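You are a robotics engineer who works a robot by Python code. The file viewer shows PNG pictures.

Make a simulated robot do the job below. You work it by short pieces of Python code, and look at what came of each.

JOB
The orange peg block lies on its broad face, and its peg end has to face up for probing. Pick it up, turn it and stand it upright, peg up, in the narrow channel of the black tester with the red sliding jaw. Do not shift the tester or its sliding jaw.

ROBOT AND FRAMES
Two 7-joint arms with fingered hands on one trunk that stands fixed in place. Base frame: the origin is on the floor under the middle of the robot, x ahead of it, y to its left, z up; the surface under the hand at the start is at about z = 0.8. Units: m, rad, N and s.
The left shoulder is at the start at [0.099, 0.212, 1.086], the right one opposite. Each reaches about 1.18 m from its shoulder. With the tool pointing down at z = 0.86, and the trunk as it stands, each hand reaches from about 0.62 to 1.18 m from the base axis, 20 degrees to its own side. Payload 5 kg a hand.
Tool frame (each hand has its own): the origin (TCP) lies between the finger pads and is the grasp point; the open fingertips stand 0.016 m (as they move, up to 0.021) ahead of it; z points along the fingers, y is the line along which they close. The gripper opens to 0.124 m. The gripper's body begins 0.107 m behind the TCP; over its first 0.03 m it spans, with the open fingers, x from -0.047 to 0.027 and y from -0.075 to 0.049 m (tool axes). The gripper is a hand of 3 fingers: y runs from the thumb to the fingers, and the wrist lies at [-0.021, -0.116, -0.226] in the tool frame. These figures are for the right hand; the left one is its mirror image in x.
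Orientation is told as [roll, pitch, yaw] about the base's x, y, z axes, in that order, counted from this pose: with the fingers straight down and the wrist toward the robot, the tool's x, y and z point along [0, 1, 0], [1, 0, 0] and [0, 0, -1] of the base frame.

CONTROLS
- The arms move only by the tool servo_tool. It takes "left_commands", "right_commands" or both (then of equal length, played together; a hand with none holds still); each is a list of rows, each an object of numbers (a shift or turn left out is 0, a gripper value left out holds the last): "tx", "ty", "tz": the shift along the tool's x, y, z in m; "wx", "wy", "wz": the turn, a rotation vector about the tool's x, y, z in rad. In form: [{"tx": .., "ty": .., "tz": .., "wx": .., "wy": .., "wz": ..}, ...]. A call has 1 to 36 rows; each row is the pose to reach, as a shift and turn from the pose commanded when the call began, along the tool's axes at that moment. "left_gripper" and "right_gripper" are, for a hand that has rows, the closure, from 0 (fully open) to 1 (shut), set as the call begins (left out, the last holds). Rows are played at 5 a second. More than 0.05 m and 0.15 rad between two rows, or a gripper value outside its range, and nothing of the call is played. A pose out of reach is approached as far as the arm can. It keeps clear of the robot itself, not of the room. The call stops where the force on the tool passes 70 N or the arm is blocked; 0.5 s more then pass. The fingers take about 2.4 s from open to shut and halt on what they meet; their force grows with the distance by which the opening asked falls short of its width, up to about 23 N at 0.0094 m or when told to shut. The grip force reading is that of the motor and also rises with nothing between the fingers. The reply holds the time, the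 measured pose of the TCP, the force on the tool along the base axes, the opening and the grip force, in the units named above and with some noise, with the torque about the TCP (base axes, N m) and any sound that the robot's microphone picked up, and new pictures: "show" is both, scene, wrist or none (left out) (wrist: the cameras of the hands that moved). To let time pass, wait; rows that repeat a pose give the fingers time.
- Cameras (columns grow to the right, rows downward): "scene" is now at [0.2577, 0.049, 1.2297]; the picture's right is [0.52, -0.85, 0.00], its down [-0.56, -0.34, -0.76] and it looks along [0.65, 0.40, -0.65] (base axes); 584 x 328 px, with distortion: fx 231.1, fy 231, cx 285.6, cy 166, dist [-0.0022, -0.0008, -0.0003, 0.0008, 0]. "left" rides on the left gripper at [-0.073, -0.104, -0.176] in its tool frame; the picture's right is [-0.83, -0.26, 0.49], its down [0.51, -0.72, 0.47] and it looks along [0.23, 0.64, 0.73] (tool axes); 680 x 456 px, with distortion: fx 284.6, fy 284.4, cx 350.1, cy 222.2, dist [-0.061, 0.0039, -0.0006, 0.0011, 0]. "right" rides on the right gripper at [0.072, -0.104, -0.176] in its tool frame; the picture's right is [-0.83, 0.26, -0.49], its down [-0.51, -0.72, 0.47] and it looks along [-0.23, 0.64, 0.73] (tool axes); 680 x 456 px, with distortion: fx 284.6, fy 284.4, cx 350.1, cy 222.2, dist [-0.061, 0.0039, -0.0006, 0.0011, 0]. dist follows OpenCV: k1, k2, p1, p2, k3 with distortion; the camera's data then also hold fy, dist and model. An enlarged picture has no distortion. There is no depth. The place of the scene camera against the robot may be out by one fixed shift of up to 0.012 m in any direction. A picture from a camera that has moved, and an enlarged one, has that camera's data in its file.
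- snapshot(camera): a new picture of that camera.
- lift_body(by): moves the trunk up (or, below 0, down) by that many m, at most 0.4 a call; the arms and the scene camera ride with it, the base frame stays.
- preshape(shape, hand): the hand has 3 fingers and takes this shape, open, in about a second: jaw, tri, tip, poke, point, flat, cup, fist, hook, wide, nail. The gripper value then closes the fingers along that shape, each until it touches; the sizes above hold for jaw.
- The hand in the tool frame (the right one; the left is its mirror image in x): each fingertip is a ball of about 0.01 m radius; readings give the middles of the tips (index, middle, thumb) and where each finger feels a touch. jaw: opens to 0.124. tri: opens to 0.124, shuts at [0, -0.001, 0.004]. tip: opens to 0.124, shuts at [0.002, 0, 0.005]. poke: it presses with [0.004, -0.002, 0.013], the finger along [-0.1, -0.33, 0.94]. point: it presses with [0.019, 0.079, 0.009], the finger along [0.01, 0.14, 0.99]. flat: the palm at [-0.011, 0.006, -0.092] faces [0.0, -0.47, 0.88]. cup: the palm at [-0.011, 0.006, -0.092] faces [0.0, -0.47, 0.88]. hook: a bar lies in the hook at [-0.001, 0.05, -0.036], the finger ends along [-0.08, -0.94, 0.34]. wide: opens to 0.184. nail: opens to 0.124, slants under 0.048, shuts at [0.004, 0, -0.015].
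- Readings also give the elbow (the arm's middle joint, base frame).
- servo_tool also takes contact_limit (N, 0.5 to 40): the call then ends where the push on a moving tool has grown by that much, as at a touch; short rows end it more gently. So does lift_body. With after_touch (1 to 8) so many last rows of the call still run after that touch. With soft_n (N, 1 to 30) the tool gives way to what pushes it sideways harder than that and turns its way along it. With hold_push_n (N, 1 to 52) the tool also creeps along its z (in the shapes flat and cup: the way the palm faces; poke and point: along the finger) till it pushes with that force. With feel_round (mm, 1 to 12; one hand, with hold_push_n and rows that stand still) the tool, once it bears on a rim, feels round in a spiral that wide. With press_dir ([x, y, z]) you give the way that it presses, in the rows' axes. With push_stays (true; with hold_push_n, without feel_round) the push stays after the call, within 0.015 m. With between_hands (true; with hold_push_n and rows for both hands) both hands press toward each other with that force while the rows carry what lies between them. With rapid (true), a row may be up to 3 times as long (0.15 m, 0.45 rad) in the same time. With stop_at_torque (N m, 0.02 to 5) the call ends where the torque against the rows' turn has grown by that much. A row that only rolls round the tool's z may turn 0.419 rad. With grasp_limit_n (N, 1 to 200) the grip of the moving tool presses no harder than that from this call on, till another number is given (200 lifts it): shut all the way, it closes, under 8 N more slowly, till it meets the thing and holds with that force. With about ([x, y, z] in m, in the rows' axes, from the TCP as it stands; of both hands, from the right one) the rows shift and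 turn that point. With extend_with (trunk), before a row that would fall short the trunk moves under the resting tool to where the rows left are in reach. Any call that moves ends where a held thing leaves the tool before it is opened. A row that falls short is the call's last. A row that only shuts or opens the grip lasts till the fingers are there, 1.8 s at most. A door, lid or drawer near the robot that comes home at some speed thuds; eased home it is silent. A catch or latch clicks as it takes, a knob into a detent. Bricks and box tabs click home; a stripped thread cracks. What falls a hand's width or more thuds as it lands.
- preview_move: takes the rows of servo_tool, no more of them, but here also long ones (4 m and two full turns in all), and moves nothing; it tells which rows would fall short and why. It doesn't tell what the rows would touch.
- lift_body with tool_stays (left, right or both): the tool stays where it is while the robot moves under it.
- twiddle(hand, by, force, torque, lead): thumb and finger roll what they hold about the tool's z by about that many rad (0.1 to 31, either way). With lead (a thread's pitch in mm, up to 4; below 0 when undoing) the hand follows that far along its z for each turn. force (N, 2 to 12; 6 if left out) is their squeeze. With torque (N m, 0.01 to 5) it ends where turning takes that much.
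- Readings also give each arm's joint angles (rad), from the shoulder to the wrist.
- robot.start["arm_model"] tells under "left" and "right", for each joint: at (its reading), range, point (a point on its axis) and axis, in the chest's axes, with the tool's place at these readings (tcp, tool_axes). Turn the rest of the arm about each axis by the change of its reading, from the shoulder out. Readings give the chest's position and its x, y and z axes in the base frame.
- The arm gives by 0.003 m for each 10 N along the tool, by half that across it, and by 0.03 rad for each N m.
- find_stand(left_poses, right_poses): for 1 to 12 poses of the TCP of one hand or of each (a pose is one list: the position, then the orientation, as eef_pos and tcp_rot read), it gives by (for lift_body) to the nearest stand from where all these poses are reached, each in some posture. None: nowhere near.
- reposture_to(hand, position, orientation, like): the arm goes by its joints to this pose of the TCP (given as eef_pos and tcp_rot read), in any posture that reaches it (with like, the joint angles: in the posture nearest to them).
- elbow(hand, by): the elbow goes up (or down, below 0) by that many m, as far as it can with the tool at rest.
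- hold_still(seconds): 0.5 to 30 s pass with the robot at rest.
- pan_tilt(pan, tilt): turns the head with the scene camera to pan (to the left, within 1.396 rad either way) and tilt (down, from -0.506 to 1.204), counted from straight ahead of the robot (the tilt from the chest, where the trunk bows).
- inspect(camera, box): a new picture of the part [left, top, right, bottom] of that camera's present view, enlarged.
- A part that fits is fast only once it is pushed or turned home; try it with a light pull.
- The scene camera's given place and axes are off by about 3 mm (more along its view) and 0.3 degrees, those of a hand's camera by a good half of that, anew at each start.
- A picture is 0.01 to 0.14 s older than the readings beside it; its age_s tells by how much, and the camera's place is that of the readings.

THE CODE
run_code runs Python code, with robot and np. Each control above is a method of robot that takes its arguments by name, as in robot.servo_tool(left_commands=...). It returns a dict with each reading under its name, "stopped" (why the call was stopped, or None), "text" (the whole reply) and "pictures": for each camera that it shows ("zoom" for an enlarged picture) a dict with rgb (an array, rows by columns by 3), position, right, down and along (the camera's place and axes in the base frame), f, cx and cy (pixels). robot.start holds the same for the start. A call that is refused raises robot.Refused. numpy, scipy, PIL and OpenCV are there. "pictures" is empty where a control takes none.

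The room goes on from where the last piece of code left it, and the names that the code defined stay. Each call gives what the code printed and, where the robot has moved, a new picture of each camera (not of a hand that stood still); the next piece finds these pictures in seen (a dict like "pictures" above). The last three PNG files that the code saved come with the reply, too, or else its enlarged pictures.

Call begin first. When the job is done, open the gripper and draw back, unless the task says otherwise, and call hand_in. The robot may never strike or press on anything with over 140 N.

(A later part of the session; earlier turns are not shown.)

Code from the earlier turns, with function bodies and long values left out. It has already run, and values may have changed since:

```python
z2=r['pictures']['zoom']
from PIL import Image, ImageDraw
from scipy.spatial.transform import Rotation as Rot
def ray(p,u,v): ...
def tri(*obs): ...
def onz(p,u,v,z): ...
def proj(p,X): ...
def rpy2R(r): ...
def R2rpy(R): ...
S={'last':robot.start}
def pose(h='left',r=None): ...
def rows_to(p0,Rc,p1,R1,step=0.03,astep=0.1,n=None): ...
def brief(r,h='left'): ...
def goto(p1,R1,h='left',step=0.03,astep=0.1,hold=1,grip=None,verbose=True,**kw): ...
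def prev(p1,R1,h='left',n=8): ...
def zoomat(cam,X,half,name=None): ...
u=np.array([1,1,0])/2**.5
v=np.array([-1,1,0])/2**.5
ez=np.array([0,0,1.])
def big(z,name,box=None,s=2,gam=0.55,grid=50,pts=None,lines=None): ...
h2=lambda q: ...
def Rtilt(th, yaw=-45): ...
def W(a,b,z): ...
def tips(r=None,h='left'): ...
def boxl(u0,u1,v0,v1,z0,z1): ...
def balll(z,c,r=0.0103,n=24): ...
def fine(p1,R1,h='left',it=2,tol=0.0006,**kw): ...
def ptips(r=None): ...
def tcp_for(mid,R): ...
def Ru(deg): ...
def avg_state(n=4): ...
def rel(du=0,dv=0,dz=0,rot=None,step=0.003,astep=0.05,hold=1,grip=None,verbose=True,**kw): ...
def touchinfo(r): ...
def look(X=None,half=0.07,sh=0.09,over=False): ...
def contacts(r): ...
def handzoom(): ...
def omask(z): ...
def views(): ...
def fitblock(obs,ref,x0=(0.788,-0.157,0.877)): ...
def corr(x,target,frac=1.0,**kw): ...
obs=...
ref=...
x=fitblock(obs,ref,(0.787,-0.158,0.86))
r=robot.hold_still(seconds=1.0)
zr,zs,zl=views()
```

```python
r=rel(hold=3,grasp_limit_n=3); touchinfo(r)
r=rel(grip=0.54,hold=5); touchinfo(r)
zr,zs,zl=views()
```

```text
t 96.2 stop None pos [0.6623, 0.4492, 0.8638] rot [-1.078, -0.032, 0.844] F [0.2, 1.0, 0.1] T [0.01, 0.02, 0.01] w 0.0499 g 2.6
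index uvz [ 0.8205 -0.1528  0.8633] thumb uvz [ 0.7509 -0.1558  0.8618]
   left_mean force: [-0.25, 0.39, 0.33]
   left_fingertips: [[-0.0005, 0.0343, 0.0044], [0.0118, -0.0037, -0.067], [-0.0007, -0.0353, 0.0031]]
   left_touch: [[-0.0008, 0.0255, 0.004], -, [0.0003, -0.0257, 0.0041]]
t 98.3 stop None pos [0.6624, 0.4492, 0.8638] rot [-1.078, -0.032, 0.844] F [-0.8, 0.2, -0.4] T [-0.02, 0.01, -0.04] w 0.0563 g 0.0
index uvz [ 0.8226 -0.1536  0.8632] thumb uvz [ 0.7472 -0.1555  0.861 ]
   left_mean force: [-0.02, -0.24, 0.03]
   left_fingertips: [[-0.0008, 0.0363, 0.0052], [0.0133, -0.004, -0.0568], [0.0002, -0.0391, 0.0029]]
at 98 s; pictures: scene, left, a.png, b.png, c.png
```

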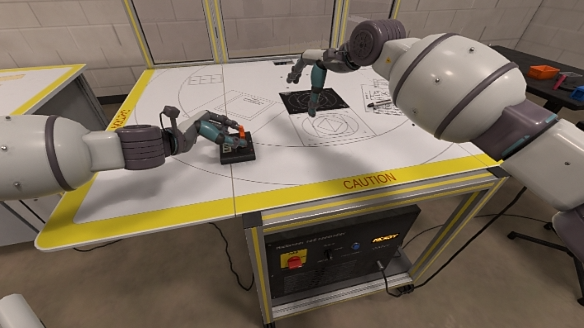

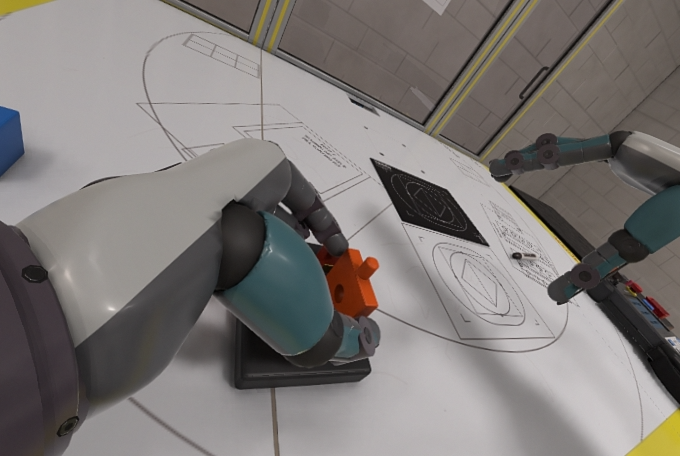

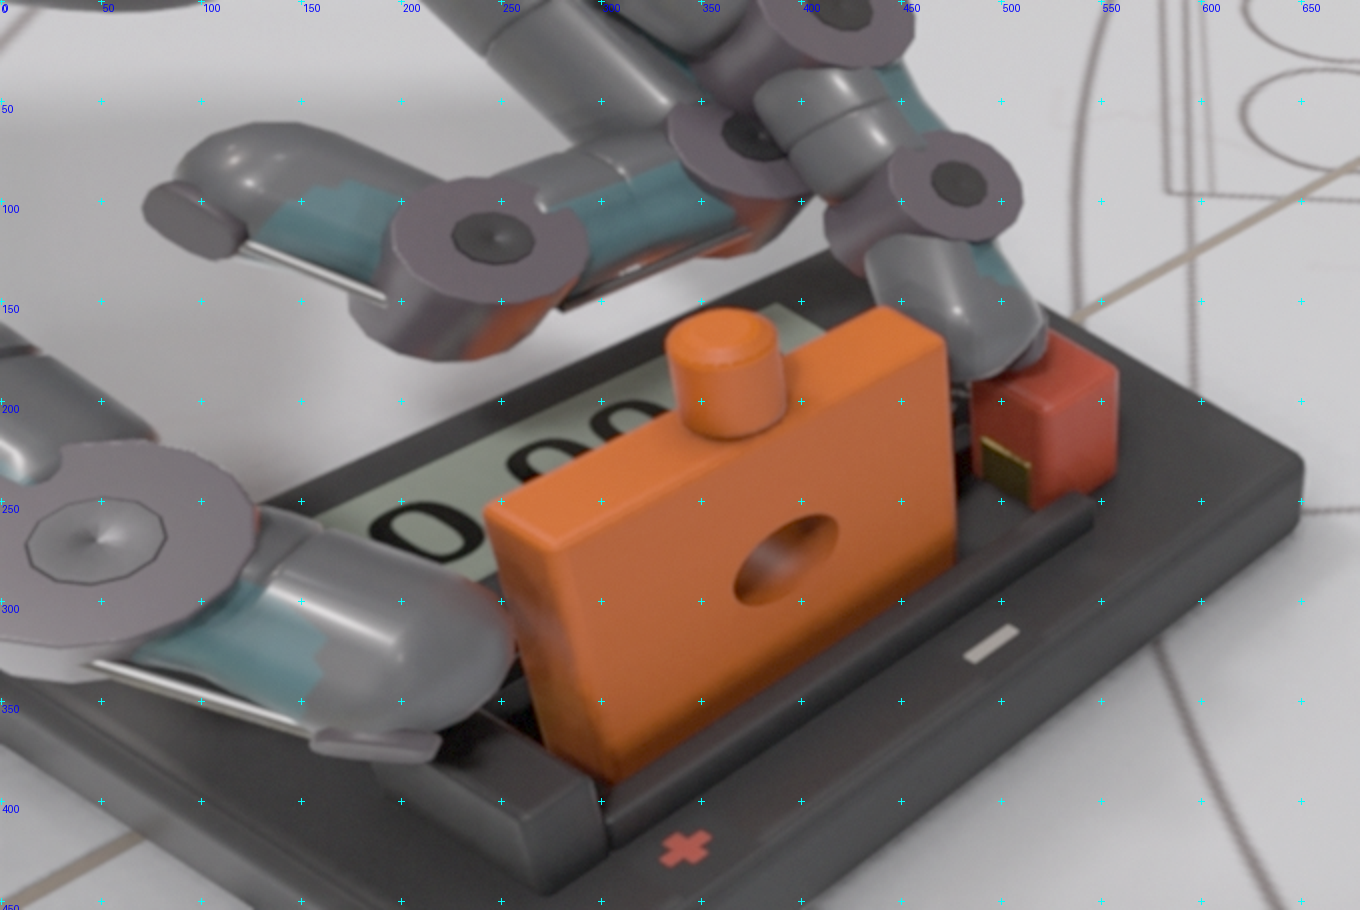

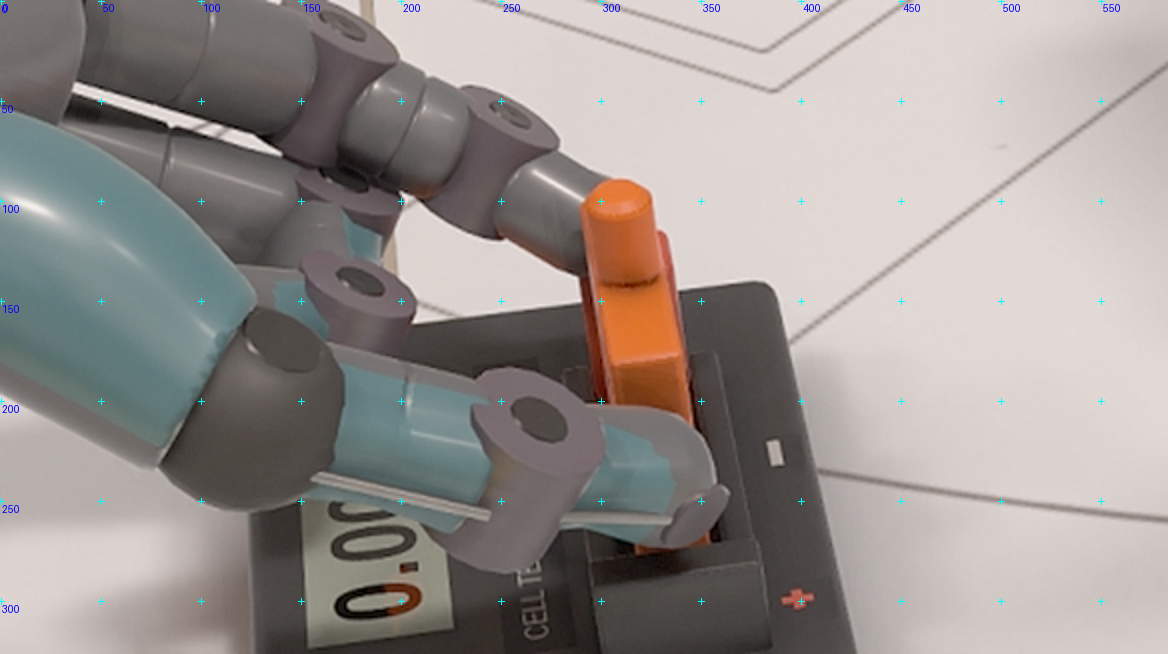

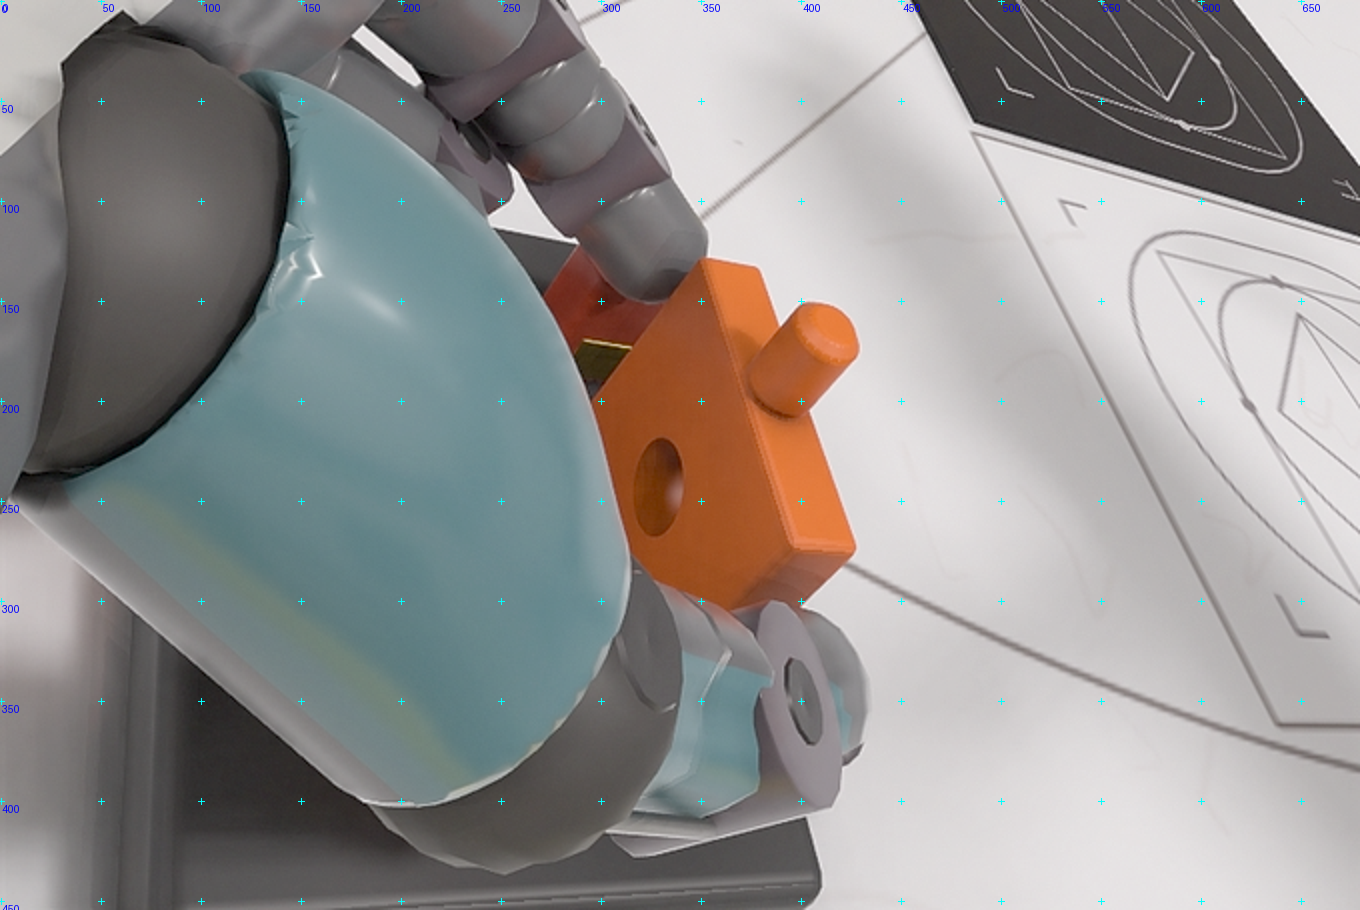

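```python
r=rel(du=0.0008,dv=0.001,dz=0.005,step=0.001,hold=1); touchinfo(r)
r=rel(grip=0.45,hold=3); touchinfo(r)
r=rel(dv=0.03,dz=0.025,step=0.004,hold=1); touchinfo(r)
r=rel(dv=0.05,dz=0.07,step=0.012,hold=1); touchinfo(r)
r=rel(grip=0.0,hold=4,grasp_limit_n=200)
S['last']=robot.hold_still(seconds=2)
zr=zoomat('right',W(0.79,-0.15,0.85),0.11); zs=zoomat('scene',W(0.79,-0.15,0.86),0.12); zl=zoomat('left',W(0.785,-0.15,0.85),0.11)
big(zr,'a.png',gam=0.65); big(zs,'b.png',gam=0.65); big(zl,'c.png',gam=0.65)
```

```text
t 99.8 stop None pos [0.6622, 0.45, 0.8676] rot [-1.078, -0.032, 0.844] F [0.4, 0.3, -1.0] T [-0.02, -0.01, 0.01] w 0.0563 g 0.0
index uvz [ 0.823  -0.1529  0.867 ] thumb uvz [ 0.7476 -0.1548  0.8648]
   left_fingertips: [[-0.0008, 0.0363, 0.0052], [0.0133, -0.004, -0.0568], [0.0002, -0.0391, 0.0029]]
t 101.2 stop None pos [0.6622, 0.4501, 0.8677] rot [-1.078, -0.032, 0.844] F [0.8, -0.9, -0.5] T [-0.02, 0.02, 0.03] w 0.0653 g 0.1
index uvz [ 0.8297 -0.1524  0.8664] thumb uvz [ 0.7418 -0.1548  0.8644]
   left_mean force: [-0.09, 0.09, 0.0]
   left_fingertips: [[0.0, 0.0429, 0.0056], [0.0133, -0.004, -0.0568], [0.0006, -0.045, 0.0028]]
t 103.7 stop None pos [0.6402, 0.471, 0.8927] rot [-1.078, -0.032, 0.844] F [0.3, -0.3, 0.8] T [0.01, -0.01, 0.03] w 0.0653 g 0.1
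index uvz [ 0.8289 -0.1221  0.8914] thumb uvz [ 0.741  -0.1245  0.8894]
   left_fingertips: [[0.0, 0.0429, 0.0056], [0.0133, -0.004, -0.0568], [0.0006, -0.045, 0.0028]]
t 106.3 stop None pos [0.6056, 0.506, 0.9618] rot [-1.078, -0.032, 0.844] F [-0.8, -0.1, 0.0] T [0.0, 0.0, -0.01] w 0.0653 g 0.0
index uvz [ 0.8292 -0.0728  0.9605] thumb uvz [ 0.7413 -0.0752  0.9585]
   left_fingertips: [[0.0, 0.0429, 0.0056], [0.0133, -0.004, -0.0568], [0.0006, -0.045, 0.0028]]
t 112.3 stop None pos [0.6056, 0.506, 0.9619] rot [-1.078, -0.032, 0.844] F [0.2, -0.2, 0.9] T [-0.03, -0.01, -0.04] w 0.1113 g 0.0
index uvz [ 0.8567 -0.0683  0.9624] thumb uvz [ 0.7137 -0.0769  0.9583]
at 115 s; pictures: scene, left, a.png, b.png, c.png
```

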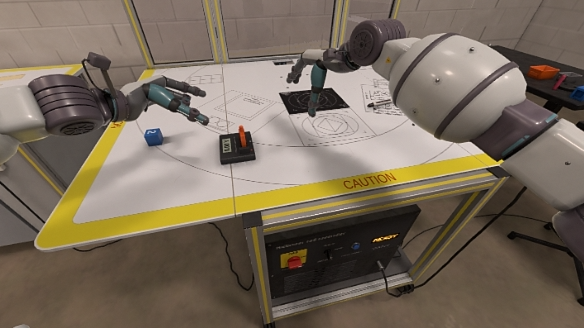

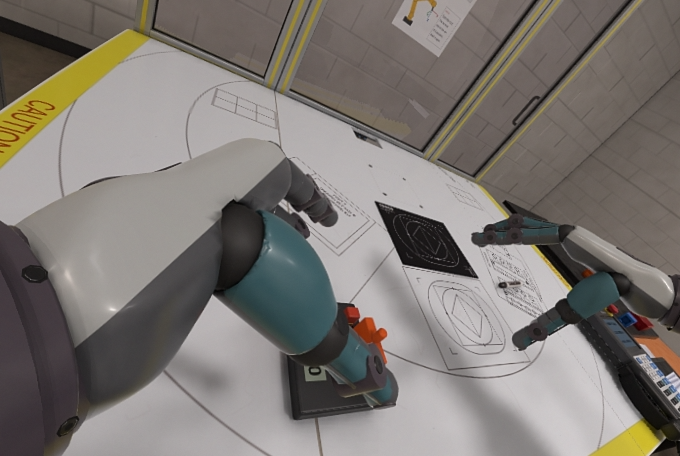

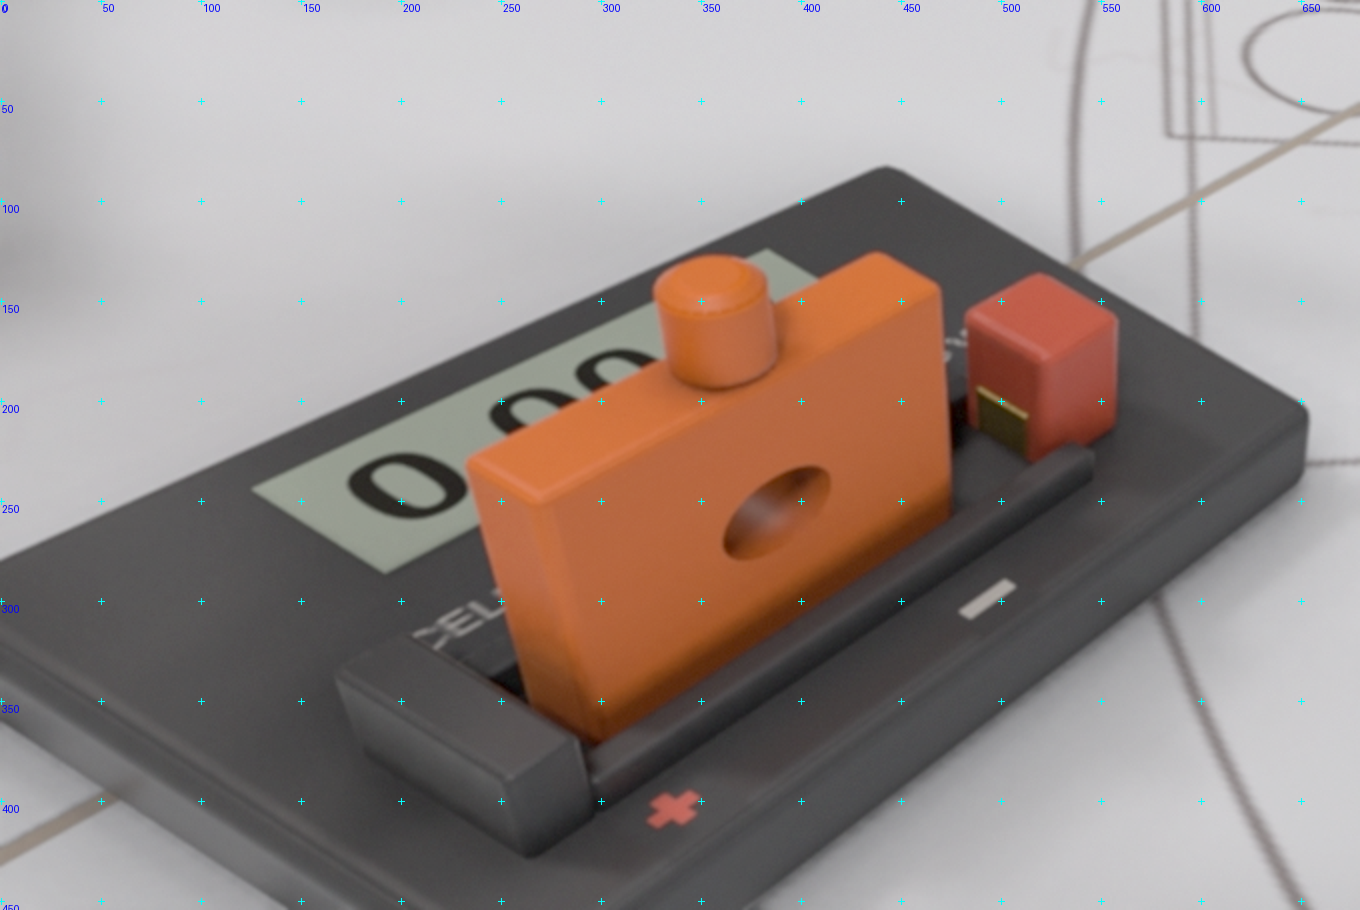

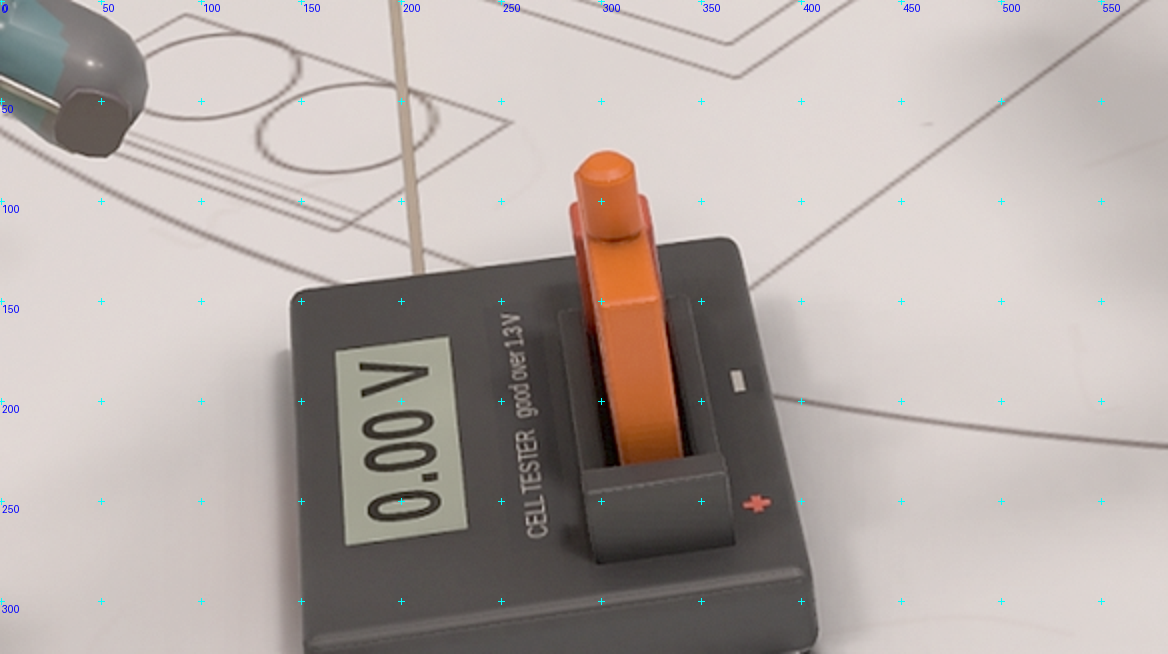

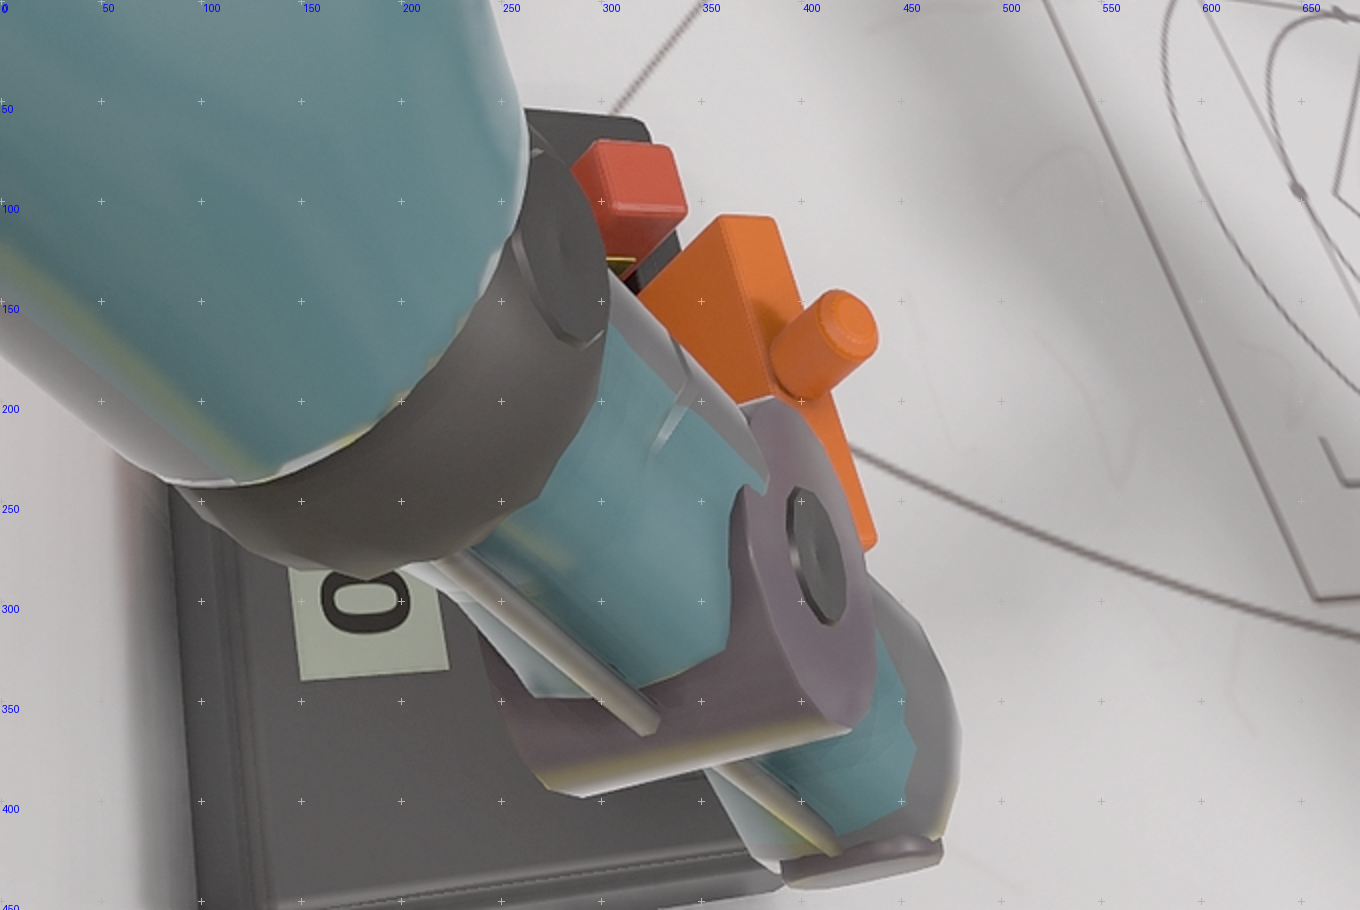

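```python
r=rel(dv=0.04,dz=0.06,step=0.02,hold=1)
p,R=pose('right'); r=goto(p+[-0.03,-0.10,0.08],R,h='right',step=0.02)
S['last']=robot.hold_still(seconds=3)
ze=robot.inspect(camera='scene', box=[200,115,272,175])['pictures']['zoom']
for nm,q in {'plus':(375,186),'minus':(367,139),'NL':(204,238),'NR':(396,210)}.items(): print(nm,'start',onz(z2,*q,0.832))
print('now plus',onz(zs,*h2((757,503)),0.832),'minus',onz(zs,*h2((738,381)),0.832))
Image.fromarray(np.hstack([z2['rgb'],ze['rgb']])).save('a.png')
```

```text
t 118.0 stop None pos [0.5776, 0.535, 1.0218] rot [-1.078, -0.032, 0.844] F [-0.3, 0.0, -0.3] T [-0.05, 0.01, -0.03] w 0.1113 g 0.1
index uvz [ 0.8574 -0.028   1.0223] thumb uvz [ 0.7144 -0.0366  1.0182]
t 120.0 stop None pos [0.798, 0.2402, 1.0234] rot [0.226, -0.316, 0.959] F [0.0, 0.2, -0.6] T [0.0, -0.02, 0.0] w 0.1238 g 0.0
plus start [0.6642 0.4144 0.832 ]
minus start [0.6967 0.4453 0.832 ]
NL start [0.5844 0.4607 0.832 ]
NR start [0.6533 0.3923 0.832 ]
now plus [0.6649 0.4151 0.832 ] minus [0.697  0.4451 0.832 ]
at 123 s; pictures: scene, right, left, a.png
```

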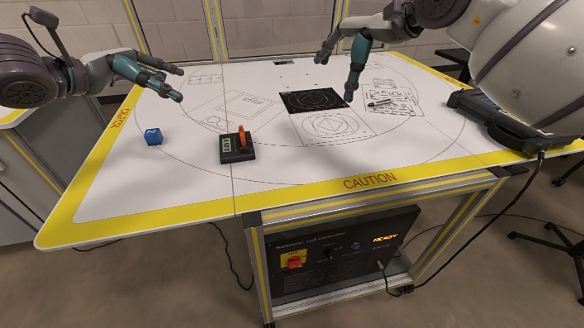

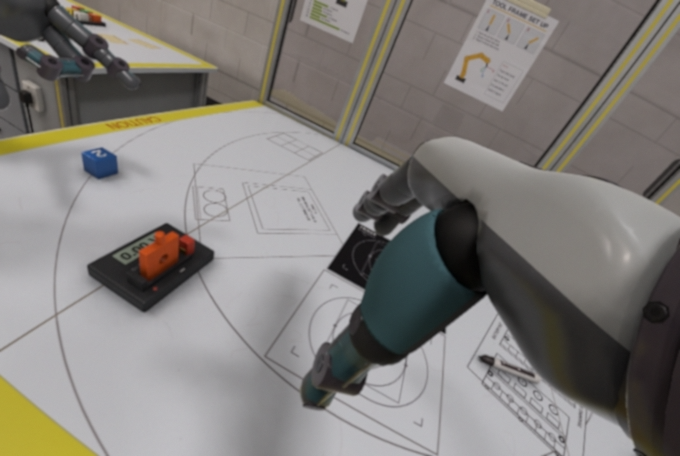

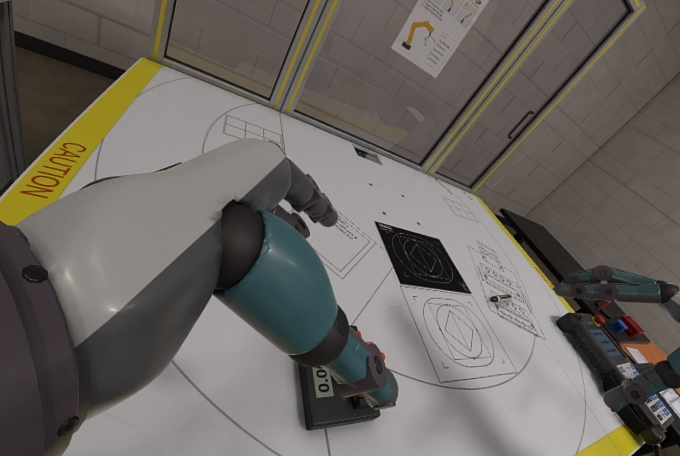

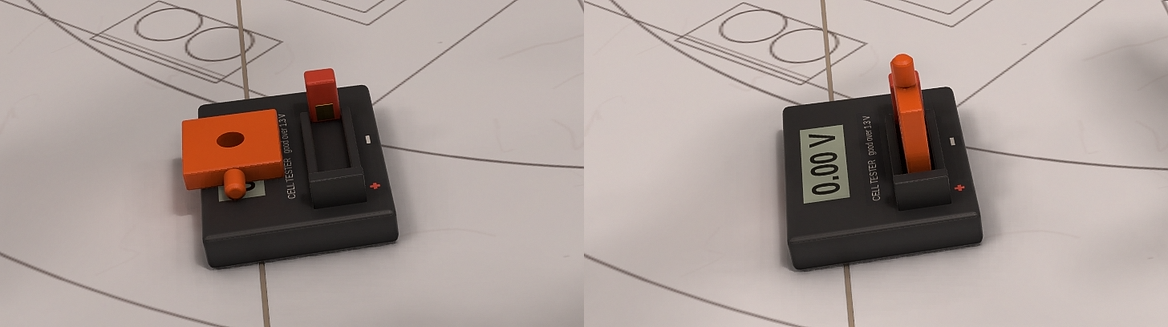

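Request:
hand_in()

```text
Handed in.
```

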